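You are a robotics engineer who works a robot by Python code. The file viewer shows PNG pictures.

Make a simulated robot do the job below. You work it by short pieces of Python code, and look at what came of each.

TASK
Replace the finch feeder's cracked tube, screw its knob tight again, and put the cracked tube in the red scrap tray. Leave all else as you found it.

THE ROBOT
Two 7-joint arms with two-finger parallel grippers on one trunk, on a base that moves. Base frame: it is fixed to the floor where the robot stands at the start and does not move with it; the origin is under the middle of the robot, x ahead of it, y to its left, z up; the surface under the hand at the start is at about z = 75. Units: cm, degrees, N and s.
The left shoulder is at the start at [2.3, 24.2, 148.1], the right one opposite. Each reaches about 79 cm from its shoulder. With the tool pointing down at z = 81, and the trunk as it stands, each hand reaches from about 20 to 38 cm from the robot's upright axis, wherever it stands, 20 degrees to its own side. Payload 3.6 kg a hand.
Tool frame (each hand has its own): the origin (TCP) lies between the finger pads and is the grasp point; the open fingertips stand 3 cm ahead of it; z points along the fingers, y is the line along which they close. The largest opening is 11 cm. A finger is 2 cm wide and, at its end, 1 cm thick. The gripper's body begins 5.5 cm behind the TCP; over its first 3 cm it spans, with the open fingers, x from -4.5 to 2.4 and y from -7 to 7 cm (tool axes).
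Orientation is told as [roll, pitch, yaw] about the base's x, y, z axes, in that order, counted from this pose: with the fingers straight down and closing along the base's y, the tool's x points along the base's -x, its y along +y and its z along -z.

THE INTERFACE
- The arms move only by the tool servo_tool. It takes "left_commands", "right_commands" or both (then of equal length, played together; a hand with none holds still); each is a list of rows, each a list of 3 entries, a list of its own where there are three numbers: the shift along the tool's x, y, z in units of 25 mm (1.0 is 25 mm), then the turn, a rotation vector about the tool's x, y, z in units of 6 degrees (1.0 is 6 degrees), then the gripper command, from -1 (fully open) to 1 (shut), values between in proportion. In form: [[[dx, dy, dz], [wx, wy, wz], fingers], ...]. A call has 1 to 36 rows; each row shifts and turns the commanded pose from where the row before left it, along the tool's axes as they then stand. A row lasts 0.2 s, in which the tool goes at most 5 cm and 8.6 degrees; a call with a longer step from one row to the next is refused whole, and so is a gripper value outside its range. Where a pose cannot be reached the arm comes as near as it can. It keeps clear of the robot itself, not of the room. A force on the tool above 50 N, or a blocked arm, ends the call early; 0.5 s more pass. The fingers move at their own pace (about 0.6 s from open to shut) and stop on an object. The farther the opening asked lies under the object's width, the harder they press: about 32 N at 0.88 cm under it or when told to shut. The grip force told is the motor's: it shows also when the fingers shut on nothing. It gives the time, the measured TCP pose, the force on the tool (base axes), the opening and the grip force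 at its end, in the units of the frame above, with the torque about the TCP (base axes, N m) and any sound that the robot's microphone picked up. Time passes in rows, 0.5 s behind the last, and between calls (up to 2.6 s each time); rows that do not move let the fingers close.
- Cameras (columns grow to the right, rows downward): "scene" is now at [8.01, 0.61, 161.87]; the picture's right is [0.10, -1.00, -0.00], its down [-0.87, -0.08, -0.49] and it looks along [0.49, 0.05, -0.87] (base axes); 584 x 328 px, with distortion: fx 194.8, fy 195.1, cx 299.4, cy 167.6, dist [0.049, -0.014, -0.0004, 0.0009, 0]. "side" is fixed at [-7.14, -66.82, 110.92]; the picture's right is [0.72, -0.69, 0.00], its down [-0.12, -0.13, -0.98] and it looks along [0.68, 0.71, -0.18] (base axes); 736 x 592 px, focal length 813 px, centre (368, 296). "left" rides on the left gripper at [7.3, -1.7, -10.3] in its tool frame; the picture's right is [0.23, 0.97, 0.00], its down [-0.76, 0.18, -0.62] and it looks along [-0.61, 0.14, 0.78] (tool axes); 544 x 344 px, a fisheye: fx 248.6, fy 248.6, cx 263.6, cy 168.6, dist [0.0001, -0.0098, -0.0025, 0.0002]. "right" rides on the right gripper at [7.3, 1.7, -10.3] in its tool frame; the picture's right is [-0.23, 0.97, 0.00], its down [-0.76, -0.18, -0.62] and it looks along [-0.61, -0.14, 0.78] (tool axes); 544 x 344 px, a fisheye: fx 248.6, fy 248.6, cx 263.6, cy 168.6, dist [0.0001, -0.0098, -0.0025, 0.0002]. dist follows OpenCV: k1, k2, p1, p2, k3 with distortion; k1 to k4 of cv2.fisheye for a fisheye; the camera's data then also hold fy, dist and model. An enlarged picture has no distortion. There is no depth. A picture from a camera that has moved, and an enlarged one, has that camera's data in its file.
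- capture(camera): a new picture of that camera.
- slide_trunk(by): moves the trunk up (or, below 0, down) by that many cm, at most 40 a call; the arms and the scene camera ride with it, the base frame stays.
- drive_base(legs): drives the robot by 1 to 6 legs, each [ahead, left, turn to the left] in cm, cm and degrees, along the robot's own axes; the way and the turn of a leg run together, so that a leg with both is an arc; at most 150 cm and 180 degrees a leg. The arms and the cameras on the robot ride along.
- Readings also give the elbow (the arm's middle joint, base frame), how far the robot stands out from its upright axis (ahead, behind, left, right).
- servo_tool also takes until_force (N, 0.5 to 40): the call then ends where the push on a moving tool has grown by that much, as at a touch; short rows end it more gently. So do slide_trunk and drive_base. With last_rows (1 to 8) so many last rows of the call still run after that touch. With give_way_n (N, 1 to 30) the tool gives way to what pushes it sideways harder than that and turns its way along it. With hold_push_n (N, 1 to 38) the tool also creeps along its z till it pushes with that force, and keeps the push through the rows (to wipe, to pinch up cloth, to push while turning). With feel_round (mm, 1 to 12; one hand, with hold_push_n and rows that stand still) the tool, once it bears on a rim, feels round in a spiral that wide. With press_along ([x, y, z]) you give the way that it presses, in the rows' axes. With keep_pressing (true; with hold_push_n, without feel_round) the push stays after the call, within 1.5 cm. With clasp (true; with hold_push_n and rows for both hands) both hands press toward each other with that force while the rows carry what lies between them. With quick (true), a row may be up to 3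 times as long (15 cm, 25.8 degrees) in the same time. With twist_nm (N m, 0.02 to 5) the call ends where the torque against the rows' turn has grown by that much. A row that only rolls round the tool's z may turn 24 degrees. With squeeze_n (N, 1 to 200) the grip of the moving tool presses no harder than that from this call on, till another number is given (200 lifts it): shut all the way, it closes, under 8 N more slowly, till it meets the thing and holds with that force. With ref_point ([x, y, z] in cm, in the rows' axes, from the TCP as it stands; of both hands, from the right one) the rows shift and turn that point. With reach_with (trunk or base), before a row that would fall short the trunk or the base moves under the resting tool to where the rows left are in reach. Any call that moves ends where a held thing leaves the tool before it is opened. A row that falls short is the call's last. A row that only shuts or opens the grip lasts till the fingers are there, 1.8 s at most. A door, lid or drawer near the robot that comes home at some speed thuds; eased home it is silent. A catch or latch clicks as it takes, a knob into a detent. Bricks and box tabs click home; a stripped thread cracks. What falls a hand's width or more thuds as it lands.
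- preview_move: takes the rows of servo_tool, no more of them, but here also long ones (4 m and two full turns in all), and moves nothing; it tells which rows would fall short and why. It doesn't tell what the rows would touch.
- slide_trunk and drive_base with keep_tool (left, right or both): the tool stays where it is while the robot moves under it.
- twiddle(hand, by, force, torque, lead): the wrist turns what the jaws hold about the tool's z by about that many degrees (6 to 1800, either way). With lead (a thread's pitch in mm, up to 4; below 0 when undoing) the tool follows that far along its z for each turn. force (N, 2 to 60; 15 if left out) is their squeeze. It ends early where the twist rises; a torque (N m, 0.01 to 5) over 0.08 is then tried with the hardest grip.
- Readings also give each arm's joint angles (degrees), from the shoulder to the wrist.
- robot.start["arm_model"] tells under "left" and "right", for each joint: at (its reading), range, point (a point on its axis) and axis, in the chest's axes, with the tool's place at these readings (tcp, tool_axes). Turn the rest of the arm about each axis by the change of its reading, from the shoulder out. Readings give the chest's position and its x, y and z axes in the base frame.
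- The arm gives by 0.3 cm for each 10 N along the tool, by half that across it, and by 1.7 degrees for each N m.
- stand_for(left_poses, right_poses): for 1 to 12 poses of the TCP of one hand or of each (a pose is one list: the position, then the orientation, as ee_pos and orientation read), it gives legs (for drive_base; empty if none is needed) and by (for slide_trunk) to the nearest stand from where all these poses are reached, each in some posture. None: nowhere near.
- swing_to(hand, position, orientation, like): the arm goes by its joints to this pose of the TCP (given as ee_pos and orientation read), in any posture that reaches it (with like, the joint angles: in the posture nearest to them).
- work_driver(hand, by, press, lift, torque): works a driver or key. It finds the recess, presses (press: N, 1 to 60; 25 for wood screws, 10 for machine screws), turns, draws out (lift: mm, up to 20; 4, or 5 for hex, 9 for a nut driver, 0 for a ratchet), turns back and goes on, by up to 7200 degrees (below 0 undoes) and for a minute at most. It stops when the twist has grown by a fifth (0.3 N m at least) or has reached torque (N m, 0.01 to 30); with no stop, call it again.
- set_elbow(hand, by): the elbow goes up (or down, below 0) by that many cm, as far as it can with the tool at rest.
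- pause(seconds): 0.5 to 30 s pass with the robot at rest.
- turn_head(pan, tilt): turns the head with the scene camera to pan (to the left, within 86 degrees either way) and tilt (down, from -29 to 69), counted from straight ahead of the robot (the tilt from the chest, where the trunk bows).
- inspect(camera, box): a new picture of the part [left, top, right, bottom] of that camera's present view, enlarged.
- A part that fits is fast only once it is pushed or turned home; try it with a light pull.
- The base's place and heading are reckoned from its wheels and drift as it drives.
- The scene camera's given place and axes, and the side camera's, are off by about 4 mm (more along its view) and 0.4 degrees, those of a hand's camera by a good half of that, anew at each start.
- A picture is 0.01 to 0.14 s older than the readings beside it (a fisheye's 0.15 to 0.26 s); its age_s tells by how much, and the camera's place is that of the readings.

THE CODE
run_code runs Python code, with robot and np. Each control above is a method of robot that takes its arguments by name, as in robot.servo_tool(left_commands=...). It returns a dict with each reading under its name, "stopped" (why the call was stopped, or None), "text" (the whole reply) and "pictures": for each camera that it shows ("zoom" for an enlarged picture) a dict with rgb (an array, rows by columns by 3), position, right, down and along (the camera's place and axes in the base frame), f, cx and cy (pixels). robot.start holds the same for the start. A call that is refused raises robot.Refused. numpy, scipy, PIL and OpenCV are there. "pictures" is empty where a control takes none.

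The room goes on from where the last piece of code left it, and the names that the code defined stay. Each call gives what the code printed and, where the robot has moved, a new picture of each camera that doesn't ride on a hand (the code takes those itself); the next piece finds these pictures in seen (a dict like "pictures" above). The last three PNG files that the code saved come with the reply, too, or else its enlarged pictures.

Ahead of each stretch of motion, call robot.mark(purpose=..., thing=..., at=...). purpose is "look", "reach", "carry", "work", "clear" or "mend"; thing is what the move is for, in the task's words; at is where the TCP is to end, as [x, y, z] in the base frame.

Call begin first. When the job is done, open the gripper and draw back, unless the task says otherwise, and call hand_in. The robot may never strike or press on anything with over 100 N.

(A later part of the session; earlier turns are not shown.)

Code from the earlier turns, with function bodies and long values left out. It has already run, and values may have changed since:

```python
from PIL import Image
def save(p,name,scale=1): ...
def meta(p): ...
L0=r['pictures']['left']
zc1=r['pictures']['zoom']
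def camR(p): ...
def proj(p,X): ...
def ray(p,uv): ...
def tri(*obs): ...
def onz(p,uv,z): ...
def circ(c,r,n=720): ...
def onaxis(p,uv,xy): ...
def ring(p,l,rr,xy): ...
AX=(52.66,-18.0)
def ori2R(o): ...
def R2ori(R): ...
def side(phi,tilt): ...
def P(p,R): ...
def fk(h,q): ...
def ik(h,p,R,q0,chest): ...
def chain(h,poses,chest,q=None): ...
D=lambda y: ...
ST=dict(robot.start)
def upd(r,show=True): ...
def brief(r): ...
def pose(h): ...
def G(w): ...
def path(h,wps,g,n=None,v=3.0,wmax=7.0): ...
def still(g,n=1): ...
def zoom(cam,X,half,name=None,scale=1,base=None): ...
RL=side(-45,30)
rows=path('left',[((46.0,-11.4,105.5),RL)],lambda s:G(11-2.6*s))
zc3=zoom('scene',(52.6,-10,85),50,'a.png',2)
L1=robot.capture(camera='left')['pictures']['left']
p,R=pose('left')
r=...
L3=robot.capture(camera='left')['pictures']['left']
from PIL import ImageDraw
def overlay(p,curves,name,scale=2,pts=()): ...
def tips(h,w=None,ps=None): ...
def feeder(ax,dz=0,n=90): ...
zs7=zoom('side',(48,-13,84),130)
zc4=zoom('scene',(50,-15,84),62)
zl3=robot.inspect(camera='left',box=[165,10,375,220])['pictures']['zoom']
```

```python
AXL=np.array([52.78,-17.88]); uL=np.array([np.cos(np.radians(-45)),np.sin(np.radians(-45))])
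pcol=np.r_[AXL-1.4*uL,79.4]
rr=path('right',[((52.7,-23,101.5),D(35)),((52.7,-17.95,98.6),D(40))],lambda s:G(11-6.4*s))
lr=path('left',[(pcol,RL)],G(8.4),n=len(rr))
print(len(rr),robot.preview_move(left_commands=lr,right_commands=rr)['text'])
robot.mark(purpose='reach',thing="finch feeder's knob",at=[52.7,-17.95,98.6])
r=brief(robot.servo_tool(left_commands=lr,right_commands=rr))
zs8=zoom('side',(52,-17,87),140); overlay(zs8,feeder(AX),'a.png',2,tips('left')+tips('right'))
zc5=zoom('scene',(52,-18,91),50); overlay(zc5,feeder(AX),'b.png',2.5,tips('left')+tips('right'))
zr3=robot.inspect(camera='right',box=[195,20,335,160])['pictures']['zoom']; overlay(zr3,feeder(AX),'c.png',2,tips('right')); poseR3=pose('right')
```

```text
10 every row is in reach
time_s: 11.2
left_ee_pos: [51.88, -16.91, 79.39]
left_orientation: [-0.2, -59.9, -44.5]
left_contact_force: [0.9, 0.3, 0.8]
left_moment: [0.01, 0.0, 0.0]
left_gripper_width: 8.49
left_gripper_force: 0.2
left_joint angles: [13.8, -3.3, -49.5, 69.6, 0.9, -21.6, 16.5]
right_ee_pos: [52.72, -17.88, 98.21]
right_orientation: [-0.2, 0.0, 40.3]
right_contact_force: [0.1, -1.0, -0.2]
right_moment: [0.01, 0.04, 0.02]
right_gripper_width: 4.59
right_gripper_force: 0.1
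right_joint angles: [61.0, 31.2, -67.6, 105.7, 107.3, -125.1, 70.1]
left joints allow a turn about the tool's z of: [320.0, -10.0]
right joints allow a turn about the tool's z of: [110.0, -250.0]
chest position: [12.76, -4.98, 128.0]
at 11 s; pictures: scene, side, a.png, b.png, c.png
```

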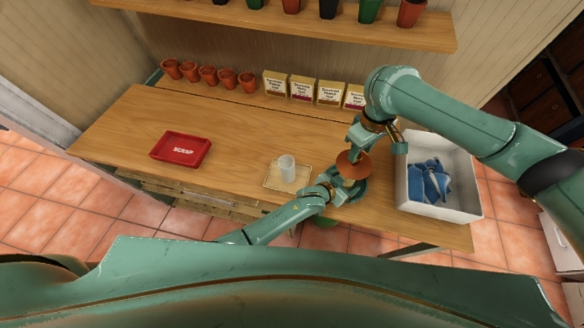

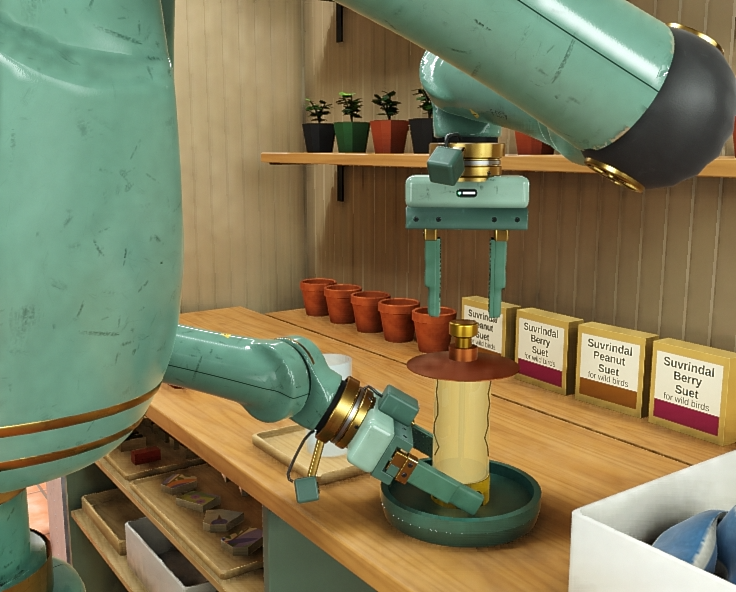

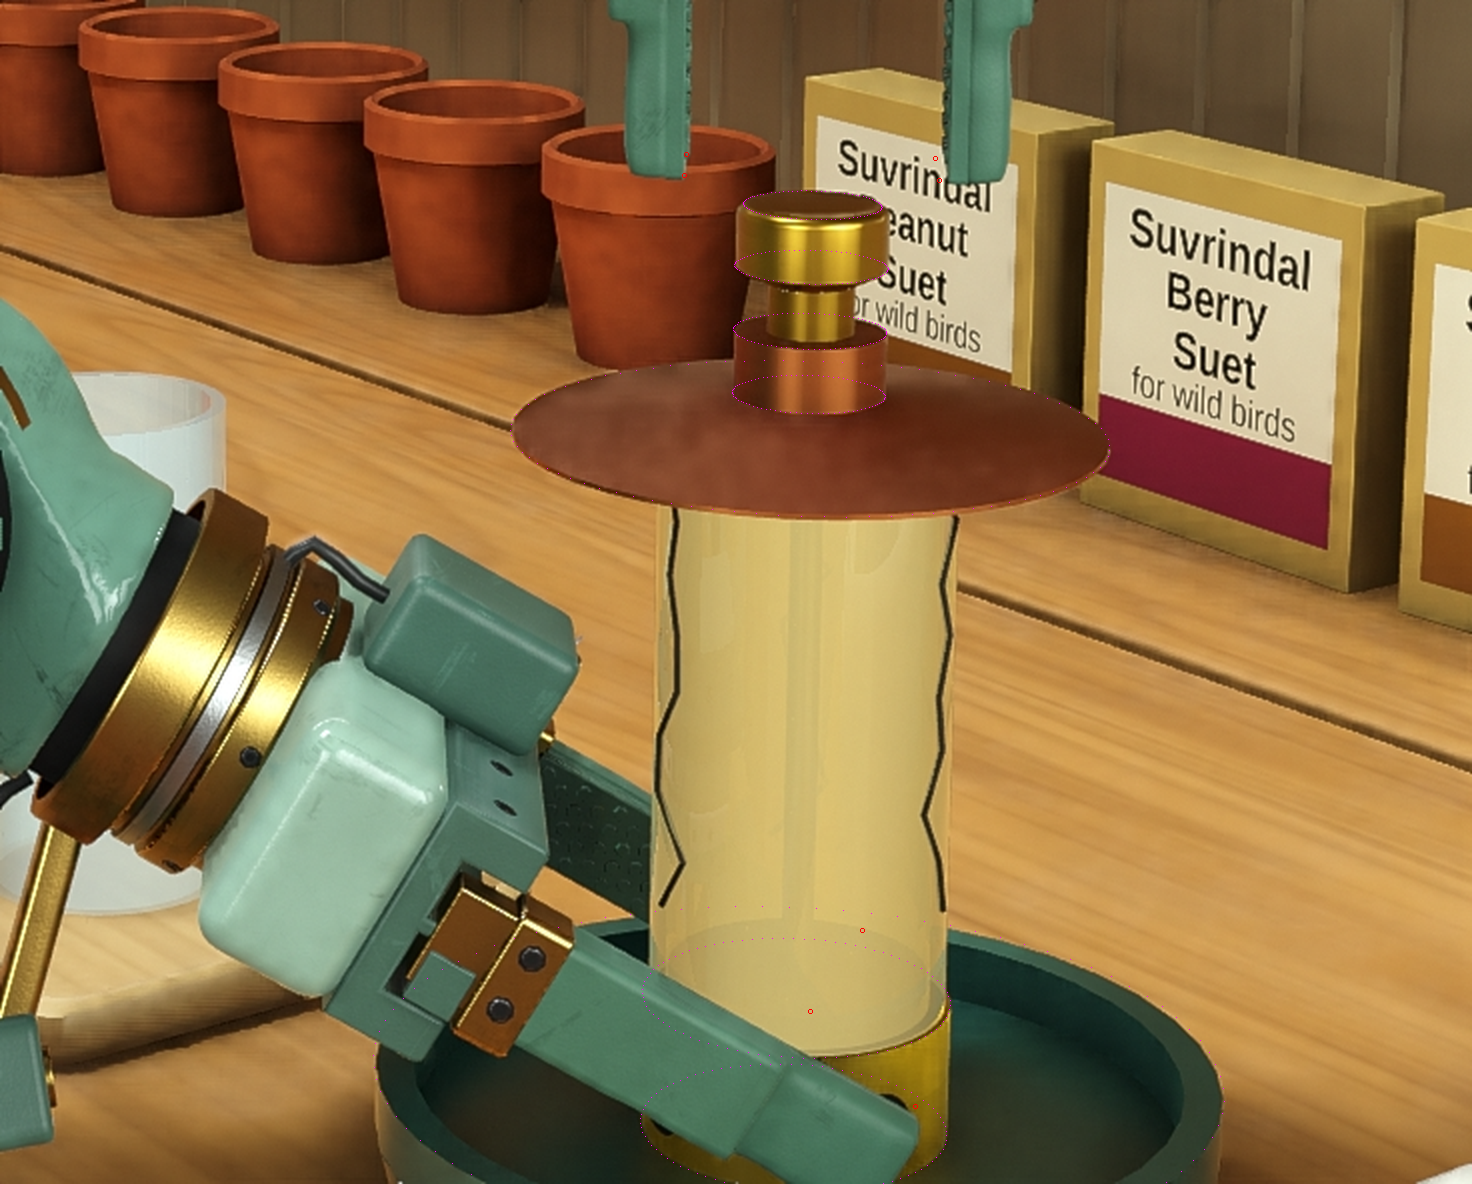

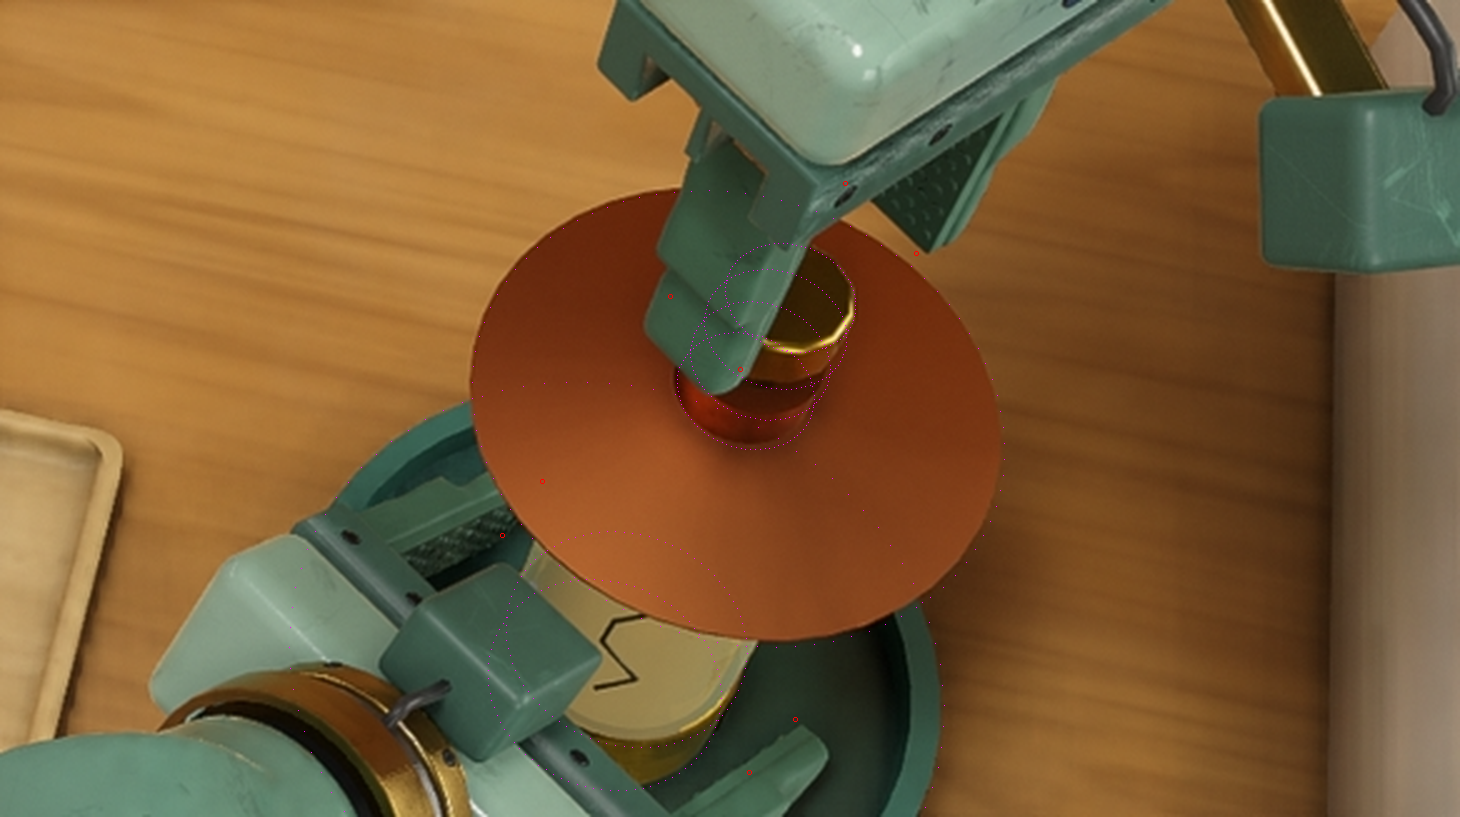

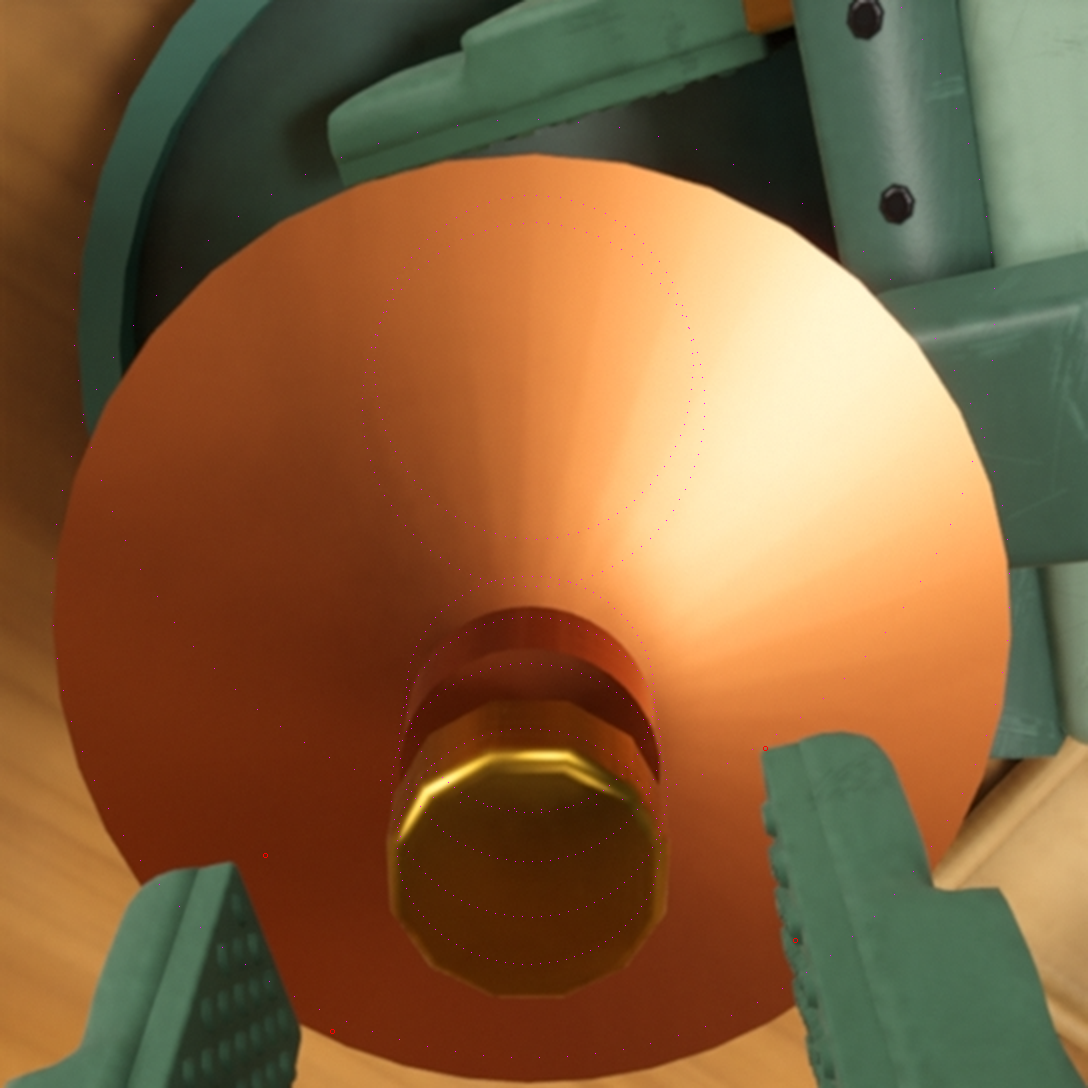

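```python
AXR=np.array([52.78,-17.79])
robot.mark(purpose='reach',thing="finch feeder's knob",at=[52.78,-17.79,95.8])
rr=path('right',[(np.r_[AXR,95.8],D(40))],G(4.6),n=4)+still(G(4.6),2)
lr=still(1,6)
r=brief(robot.servo_tool(left_commands=lr,right_commands=rr,squeeze_n=22))
zs9=zoom('side',(52.7,-18,93),62); overlay(zs9,feeder(AX),'a.png',1.5,tips('right'))
zl4=robot.inspect(camera='left',box=[165,10,375,220])['pictures']['zoom']; save(zl4,'b.png',1.5)
zr4=robot.inspect(camera='right',box=[215,70,325,180])['pictures']['zoom']; overlay(zr4,feeder(AXR),'c.png',2,tips('right')); poseR4=pose('right')
```

```text
time_s: 12.5
left_ee_pos: [51.87, -16.96, 79.44]
left_orientation: [-0.4, -59.9, -44.4]
left_contact_force: [-0.8, 0.5, 2.5]
left_mean force: [-0.29, 0.32, 1.04]
left_moment: [-0.04, -0.01, -0.01]
left_gripper_width: 5.7
left_gripper_force: 21.5
left_joint angles: [13.8, -3.4, -49.6, 69.6, 1.0, -21.7, 16.6]
right_ee_pos: [52.83, -17.66, 96.01]
right_orientation: [-0.1, -0.1, 39.8]
right_contact_force: [-0.3, -0.6, 0.0]
right_mean force: [0.52, 0.04, 0.08]
right_moment: [0.04, 0.01, -0.04]
right_gripper_width: 4.59
right_gripper_force: 0.1
right_joint angles: [58.1, 30.1, -67.5, 103.6, 102.6, -122.6, 67.7]
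left joints allow a turn about the tool's z of: [320.0, -10.0]
right joints allow a turn about the tool's z of: [110.0, -250.0]
chest position: [12.75, -4.97, 128.0]
at 13 s; pictures: scene, side, a.png, b.png, c.png
```

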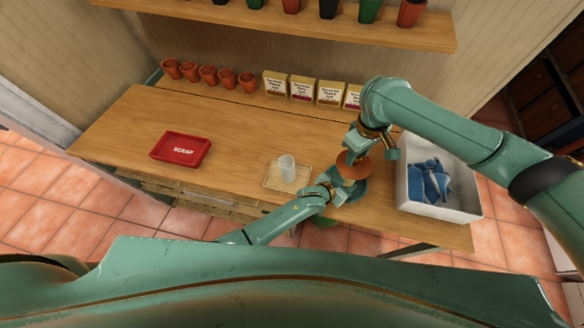

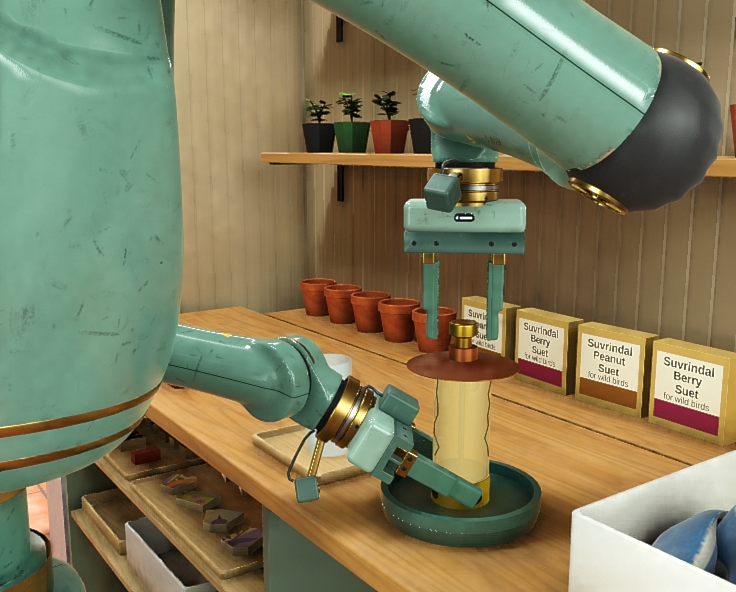

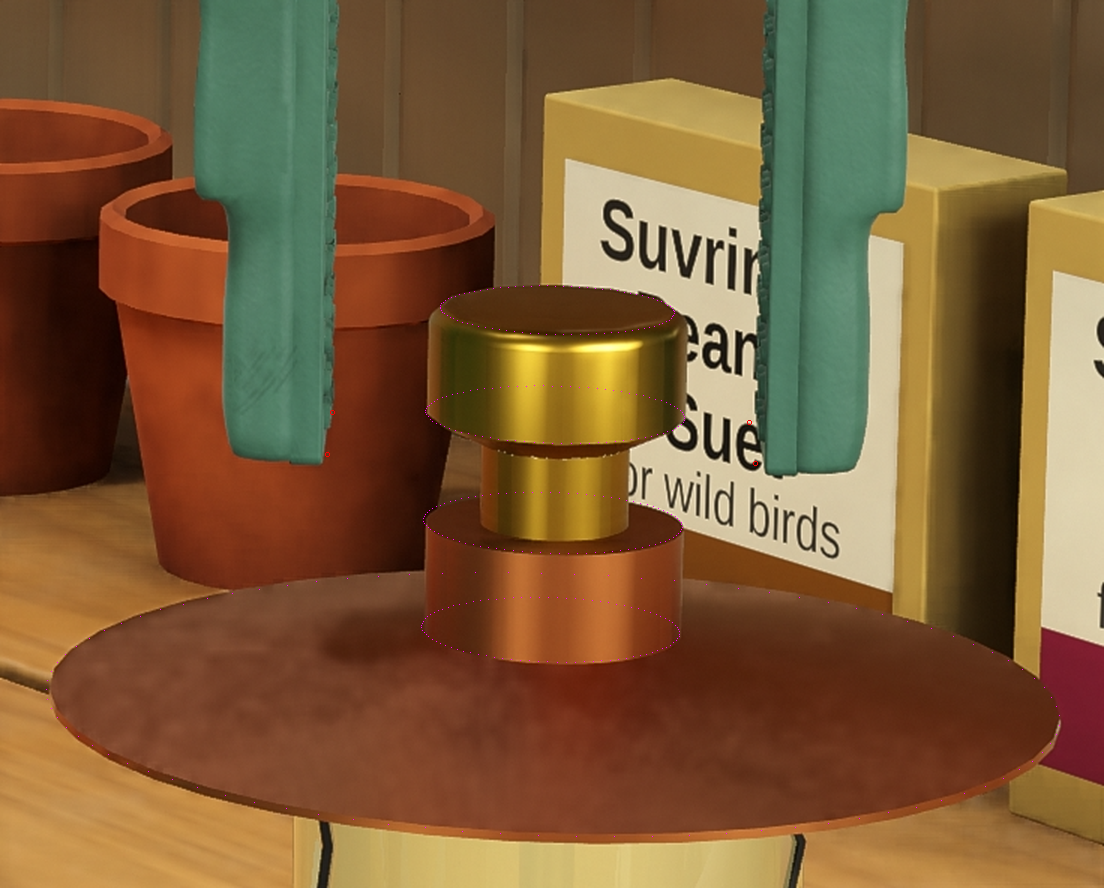

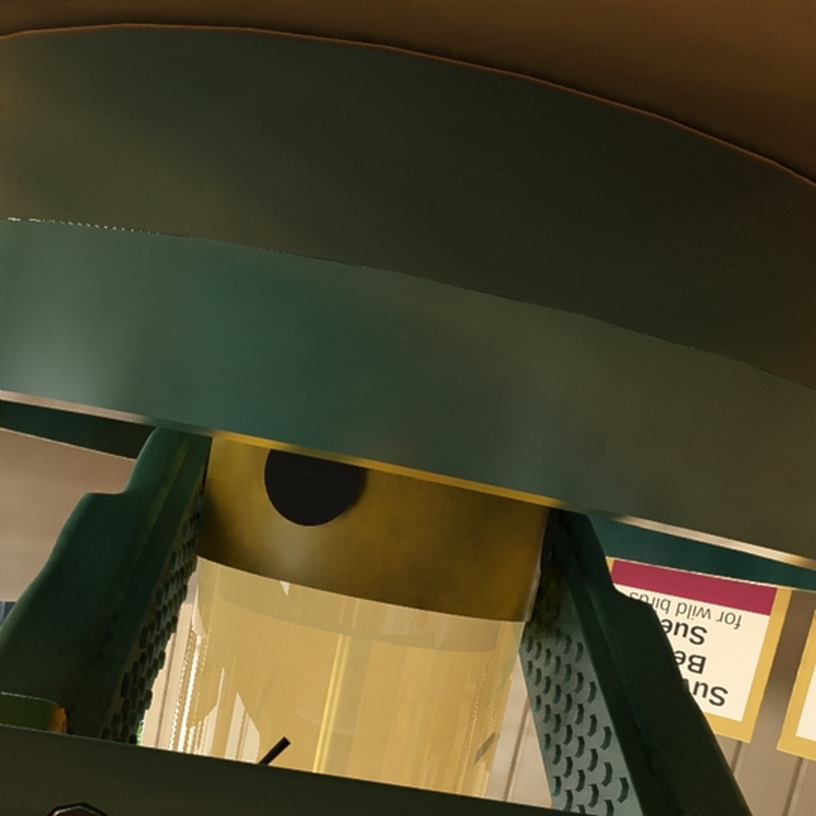

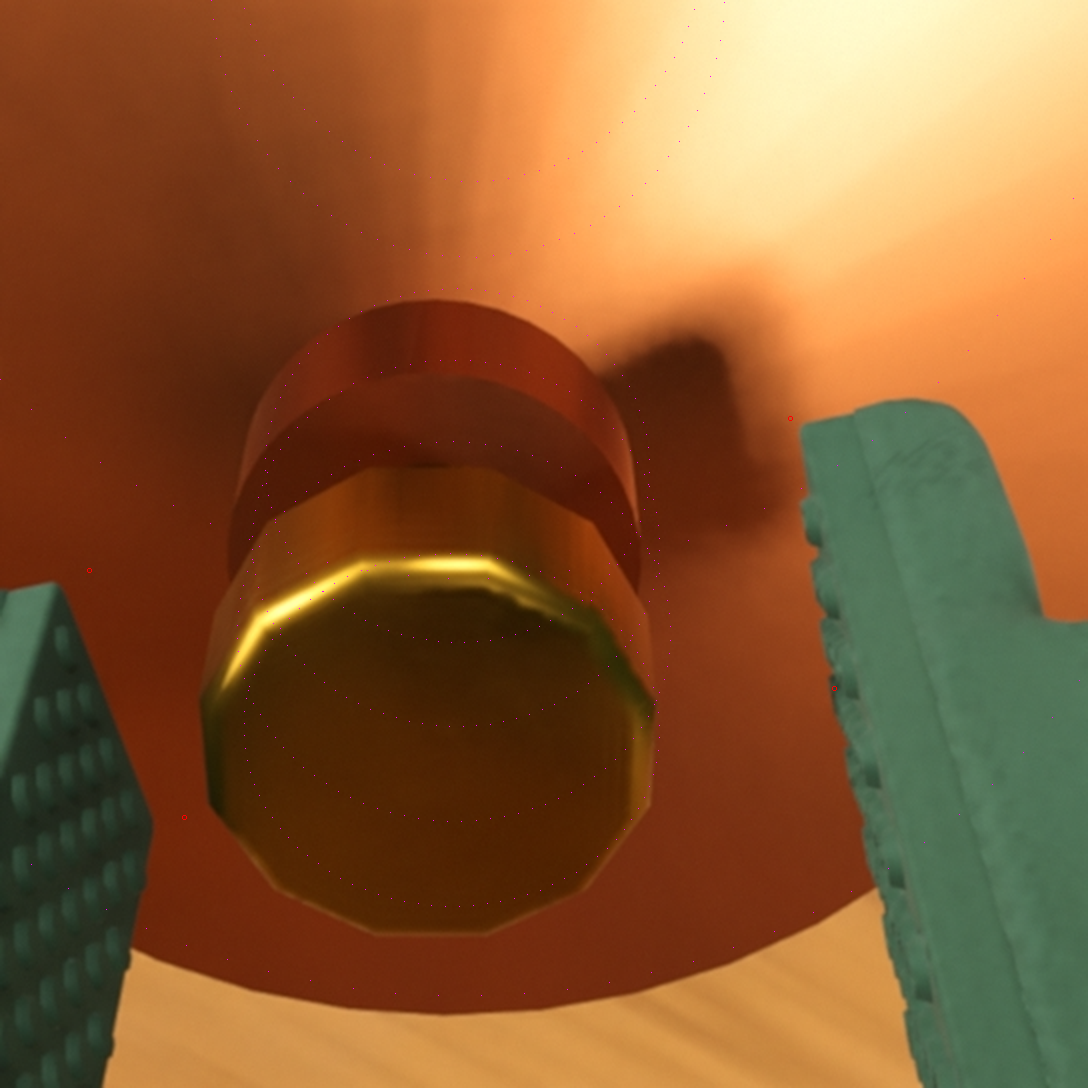

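```python
robot.mark(purpose='work',thing="finch feeder's knob",at=[52.8,-17.8,96.5])
rr=[[[0,-0.1/2.5,0],[0,0,0],G(3.0)]]+still(1,1)+[[[0,0,0],[0,0,-0.5],1]]+[[[0,0,0],[0,0,-1.0],1]]
r=brief(robot.servo_tool(right_commands=rr,squeeze_n=200))
zs10=zoom('side',(52.7,-18,93),62); overlay(zs10,feeder(AX),'a.png',1.5,tips('right'))
zr5=robot.inspect(camera='right',box=[215,70,325,180])['pictures']['zoom']; overlay(zr5,feeder(AXR),'c.png',1.5,tips('right'))
```

```text
time_s: 13.7
left_ee_pos: [51.88, -16.96, 79.44]
left_orientation: [-0.2, -59.8, -44.3]
left_contact_force: [-0.4, -0.6, 1.1]
left_moment: [-0.04, 0.03, 0.04]
left_gripper_width: 5.7
left_gripper_force: 21.0
left_joint angles: [13.9, -3.4, -49.6, 69.5, 1.0, -21.7, 16.6]
right_ee_pos: [52.72, -17.82, 96.04]
right_orientation: [-0.1, 0.0, 48.3]
right_contact_force: [-1.5, 2.2, -0.1]
right_moment: [-0.03, -0.04, -0.19]
right_gripper_width: 2.6
right_gripper_force: 32.0
right_joint angles: [57.8, 30.3, -67.0, 103.5, 102.7, -123.0, 58.7]
right joints allow a turn about the tool's z of: [120.0, -240.0]
chest position: [12.73, -4.94, 128.0]
at 14 s; pictures: scene, side, a.png, c.png
```

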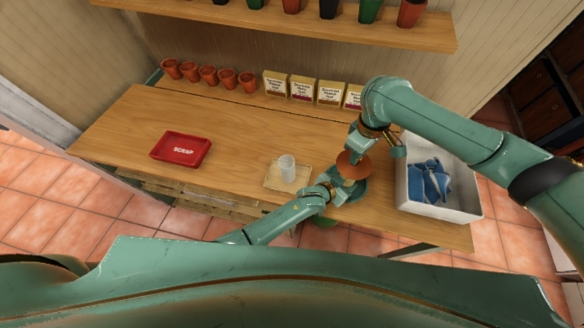

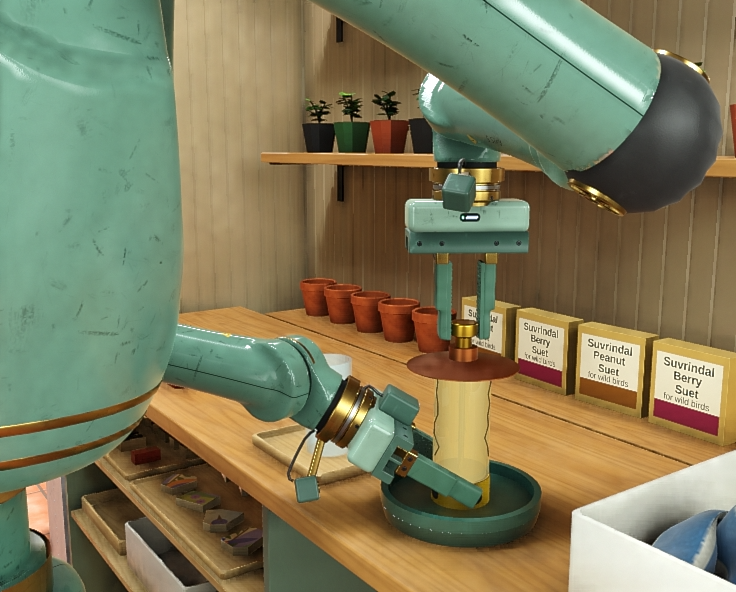

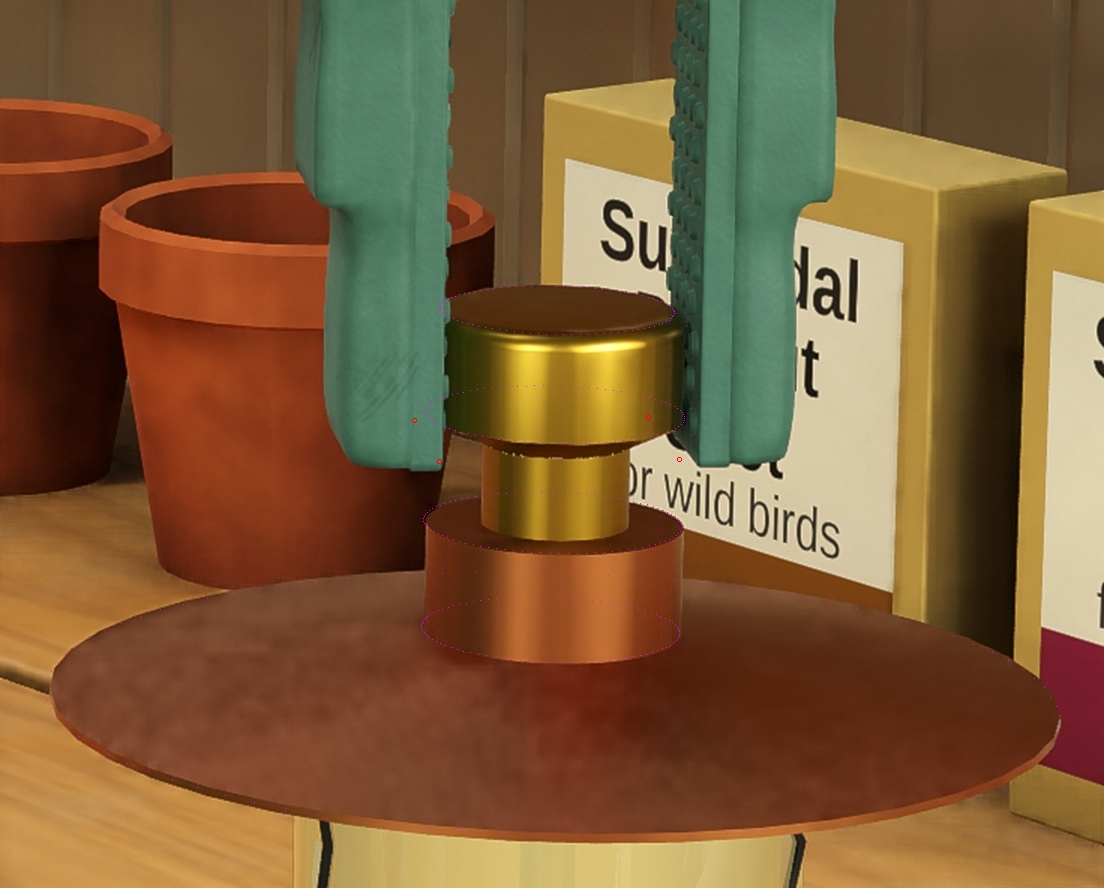

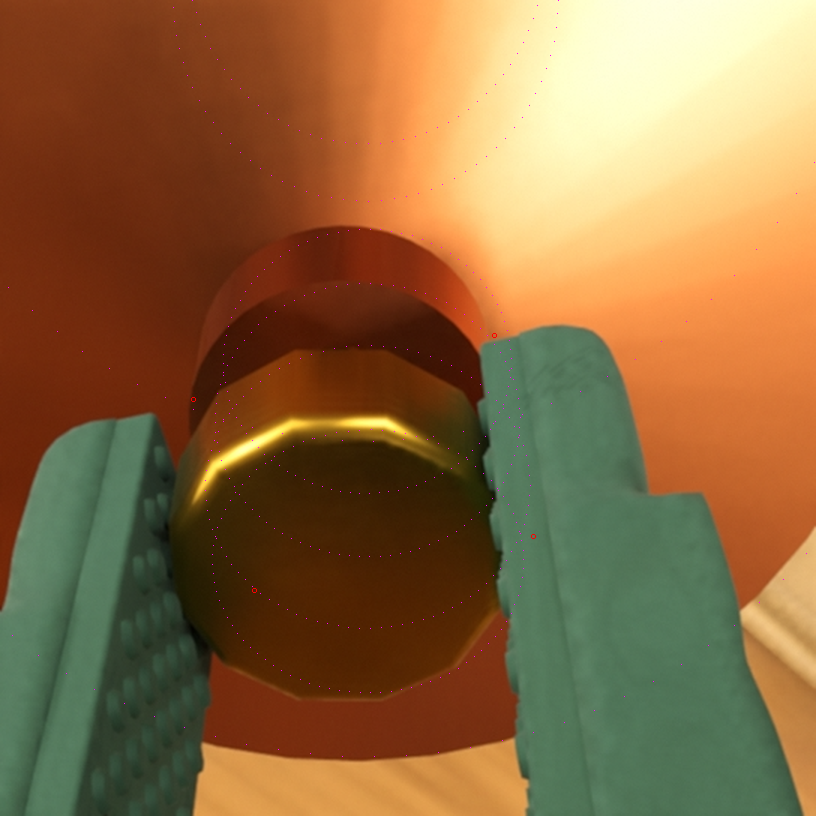

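```python
r=brief(robot.twiddle(hand='right',by=-360,force=25,torque=0.5,lead=-1.5))
zs11=zoom('side',(52.7,-18,93),62); overlay(zs11,feeder(AX),'a.png',1.5,tips('right'))
zr6=robot.inspect(camera='right',box=[215,70,325,180])['pictures']['zoom']; overlay(zr6,feeder(AXR),'c.png',1.5,tips('right'))
```

```text
time_s: 25.2
left_ee_pos: [51.89, -16.96, 79.44]
left_orientation: [-0.4, -59.9, -44.4]
left_contact_force: [-0.6, 0.5, 1.7]
left_mean force: [0.01, 0.13, 1.7]
left_moment: [0.04, -0.03, 0.03]
left_gripper_width: 5.7
left_gripper_force: 21.4
left_joint angles: [13.8, -3.4, -49.5, 69.6, 1.0, -21.7, 16.5]
right_ee_pos: [52.9, -17.82, 96.18]
right_orientation: [-0.2, -0.2, -131.3]
right_contact_force: [0.0, 0.1, 0.2]
right_mean force: [-0.81, 0.69, -1.41]
right_moment: [0.01, -0.01, 0.03]
right_gripper_width: 4.12
right_gripper_force: 0.1
right_joint angles: [58.0, 30.3, -66.8, 103.4, 103.3, -123.3, -121.5]
chest position: [12.76, -4.98, 128.0]
fingers rolled: -360.0
strokes: 3
at 25 s; pictures: scene, side, a.png, c.png
```

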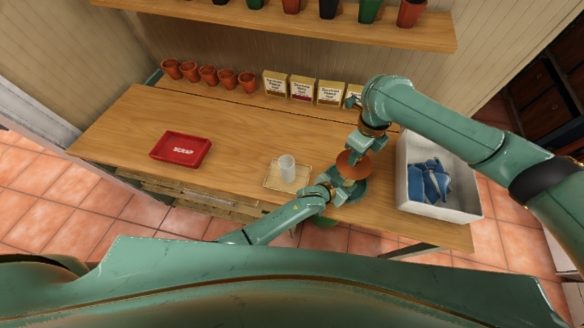

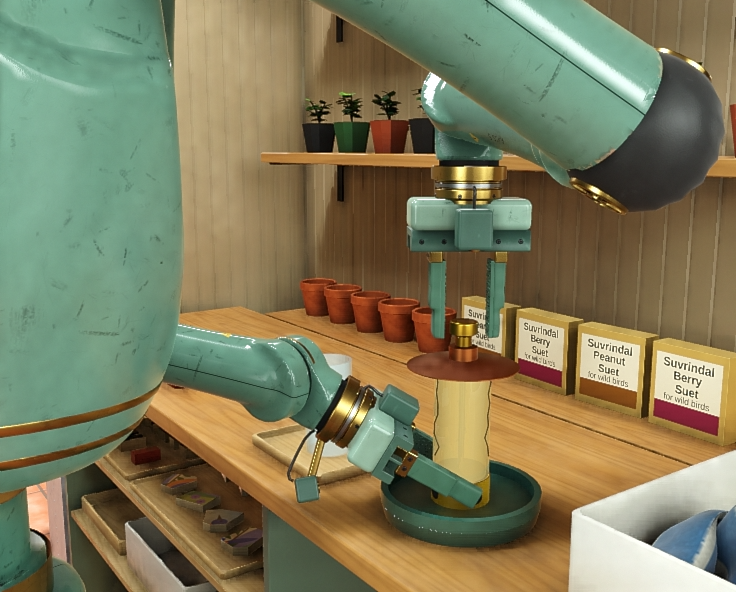

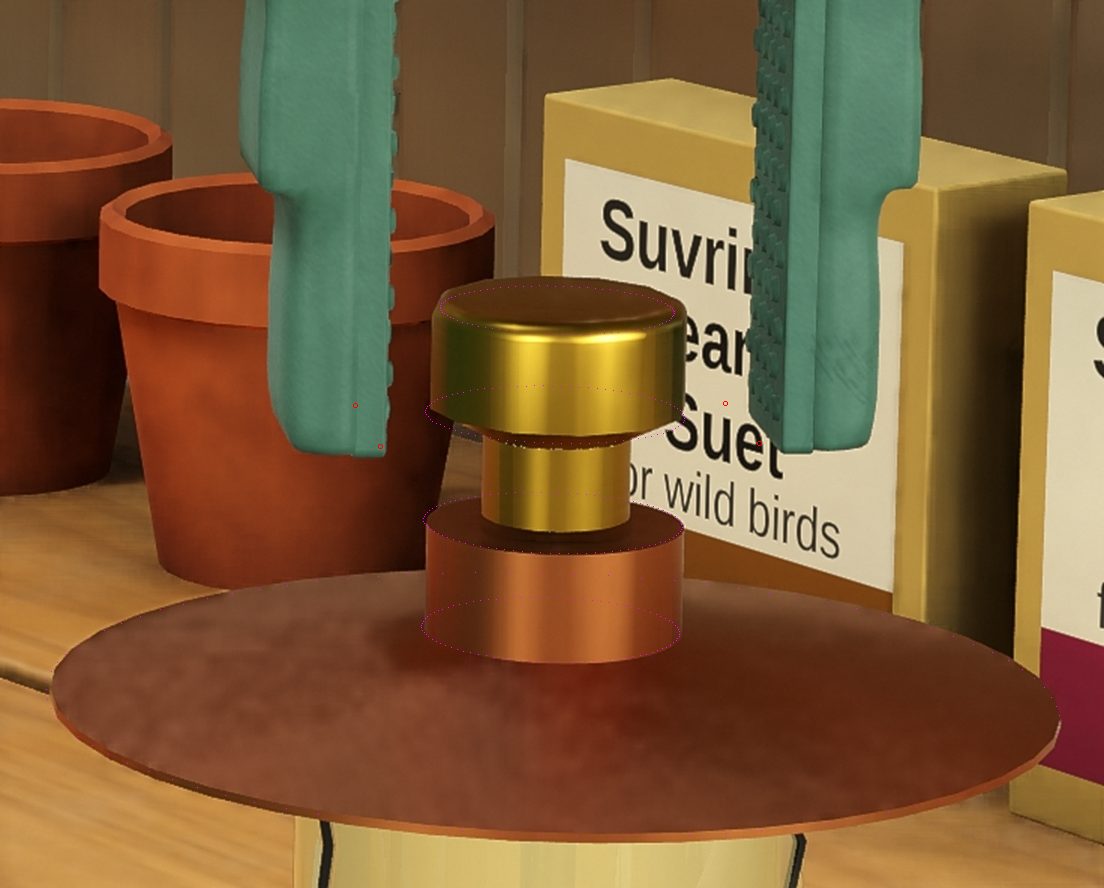

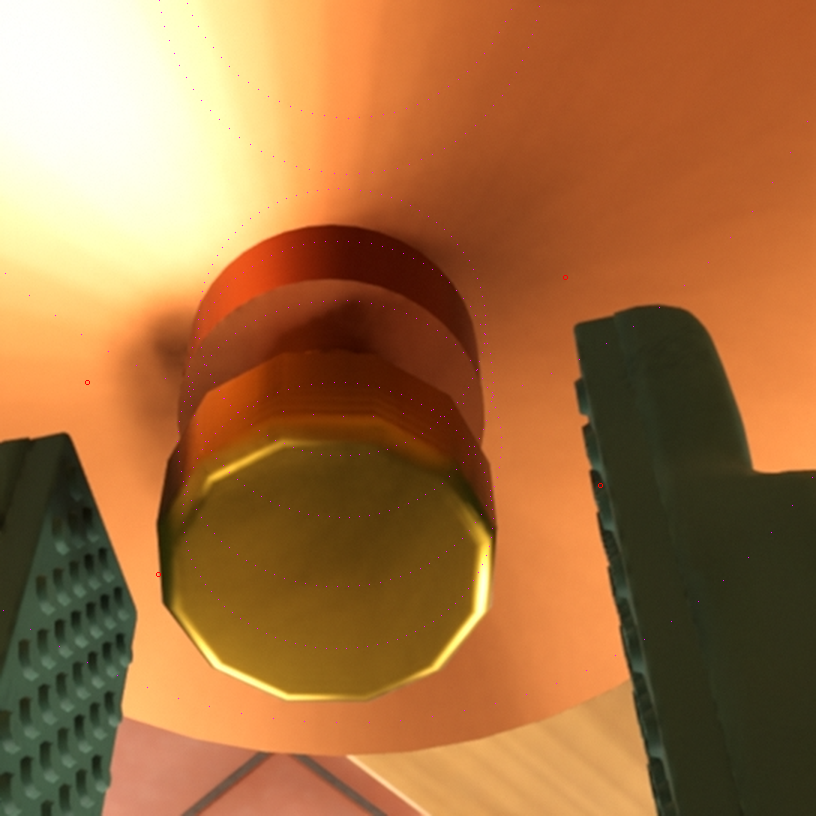

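```python
r=brief(robot.twiddle(hand='right',by=-1800,force=18,lead=-1.0))
zs12=zoom('side',(52.7,-18,93),62); overlay(zs12,feeder(AX),'a.png',1.5,tips('right'))
zr7=robot.inspect(camera='right',box=[215,70,325,180])['pictures']['zoom']; overlay(zr7,feeder(AXR),'c.png',1.5,tips('right'))
```

```text
time_s: 70.2
left_ee_pos: [51.89, -16.96, 79.44]
left_orientation: [-0.4, -59.9, -44.4]
left_contact_force: [-0.2, 0.4, 1.3]
left_moment: [0.05, -0.04, 0.04]
left_gripper_width: 5.7
left_gripper_force: 21.3
left_joint angles: [13.8, -3.4, -49.5, 69.6, 1.0, -21.7, 16.5]
right_ee_pos: [52.85, -17.84, 96.96]
right_orientation: [0.5, -0.6, -100.5]
right_contact_force: [-0.3, 0.4, -1.0]
right_moment: [0.0, -0.03, 0.02]
right_gripper_width: 2.67
right_gripper_force: 19.4
right_joint angles: [70.9, 33.1, -82.3, 104.7, 104.4, -109.8, -153.7]
chest position: [12.76, -4.97, 128.0]
fingers rolled: -1110.0
strokes: 7
stopped: it has come off its thread and is still held
at 70 s; pictures: scene, side, a.png, c.png
```

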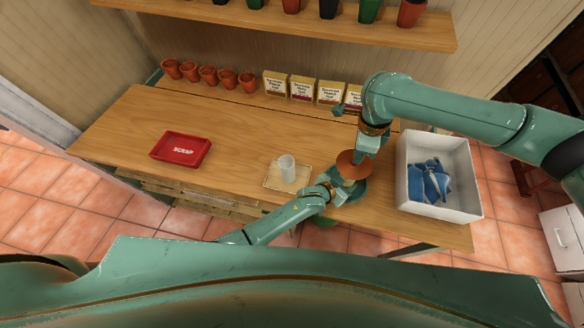

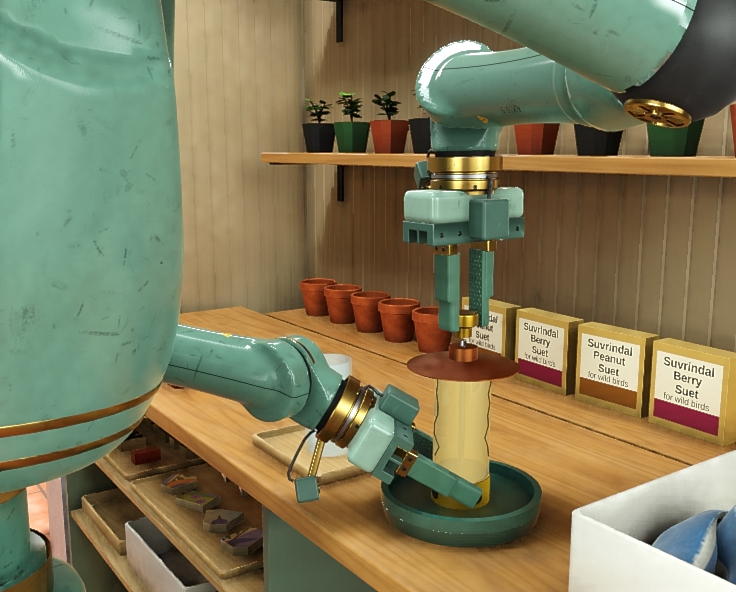

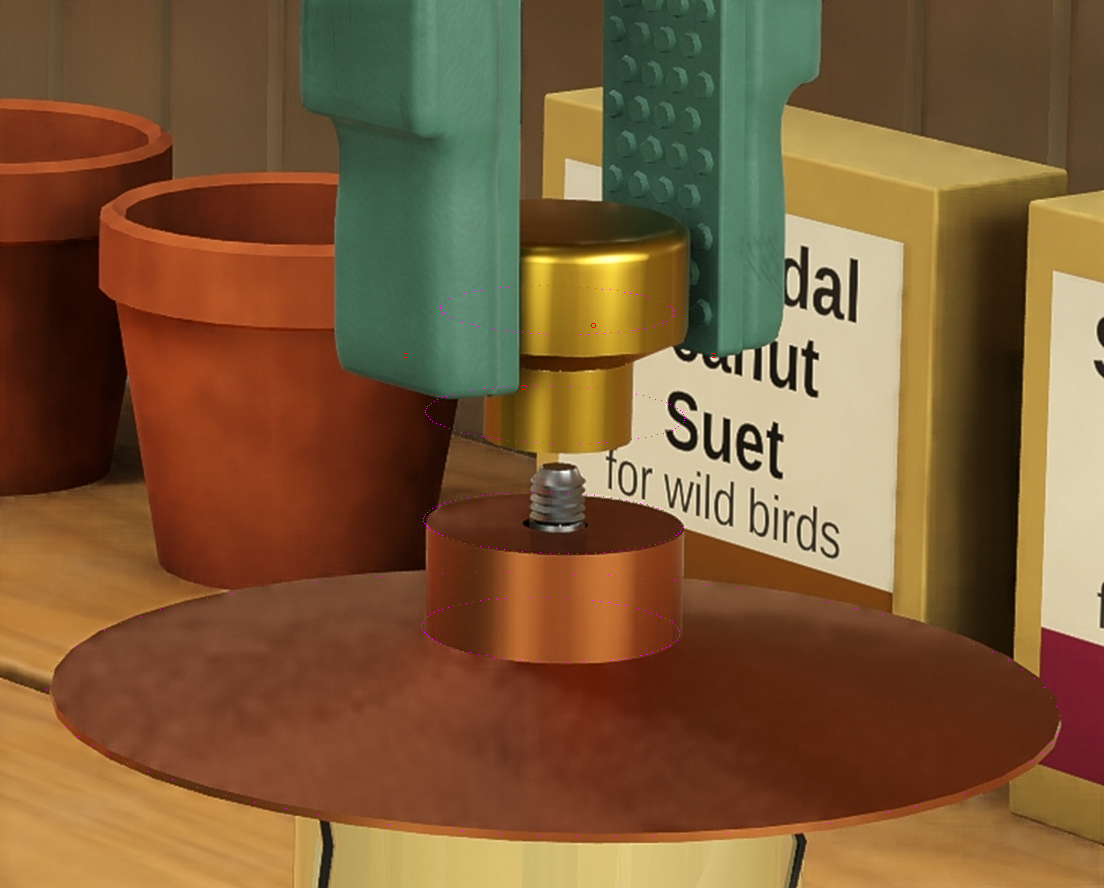

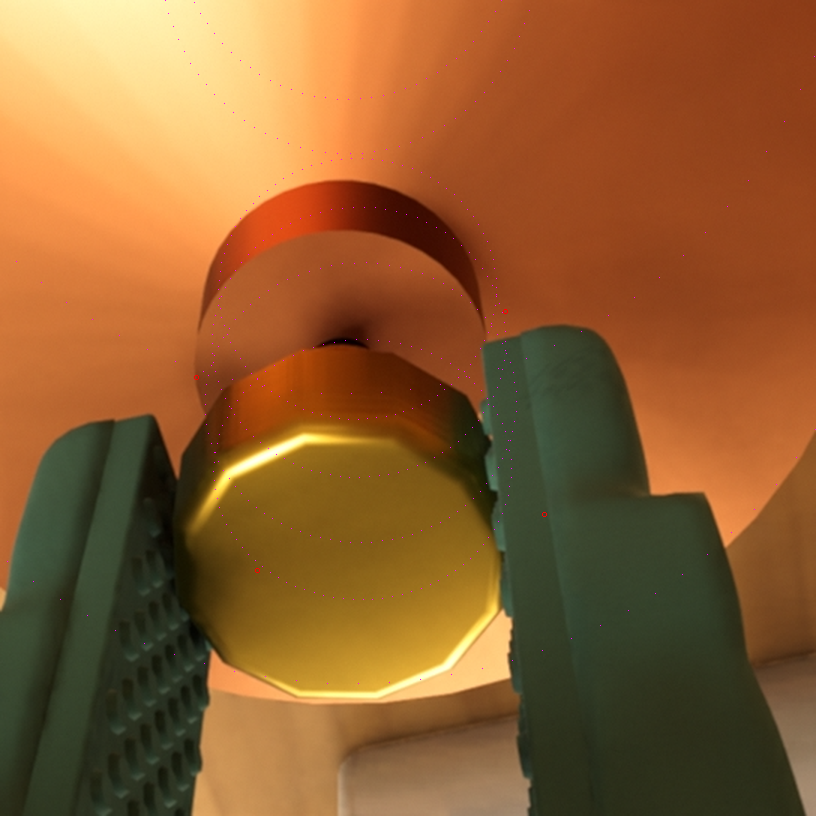

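```python
poseOff=pose('right')
KP=np.array([56.5,-30.3])
rr=path('right',[((52.9,-18.1,98.3),D(250)),((55.6,-27.3,97.3),D(195)),(np.r_[KP,88],D(140)),(np.r_[KP,79.7],D(128))],1,wmax=7.5,v=2.5)
print(len(rr),robot.preview_move(right_commands=rr)['text'])
robot.mark(purpose='carry',thing="finch feeder's knob",at=[56.5,-30.3,78.9])
r=brief(robot.servo_tool(right_commands=rr,squeeze_n=18))
zs13=zoom('side',(56.5,-30.3,79),90,'a.png',1.5)
R8=robot.capture(camera='right')['pictures']['right']; save(R8,'b.png',2)
```

```text
21 every row is in reach
time_s: 74.9
left_ee_pos: [51.88, -16.95, 79.44]
left_orientation: [-0.4, -59.9, -44.4]
left_contact_force: [-0.5, -0.2, 1.9]
left_moment: [-0.03, -0.06, 0.03]
left_gripper_width: 5.7
left_gripper_force: 21.0
left_joint angles: [13.8, -3.4, -49.5, 69.6, 1.0, -21.7, 16.6]
right_ee_pos: [56.4, -30.36, 79.6]
right_orientation: [-0.3, 0.0, 128.0]
right_contact_force: [0.1, 0.1, -0.7]
right_moment: [0.02, 0.02, 0.03]
right_gripper_width: 2.67
right_gripper_force: 18.8
right_joint angles: [56.5, 37.5, -85.3, 75.9, 85.8, -76.8, -63.5]
right joints allow a turn about the tool's z of: [230.0, -110.0]
chest position: [12.75, -4.98, 128.0]
at 75 s; pictures: scene, side, a.png, b.png
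```

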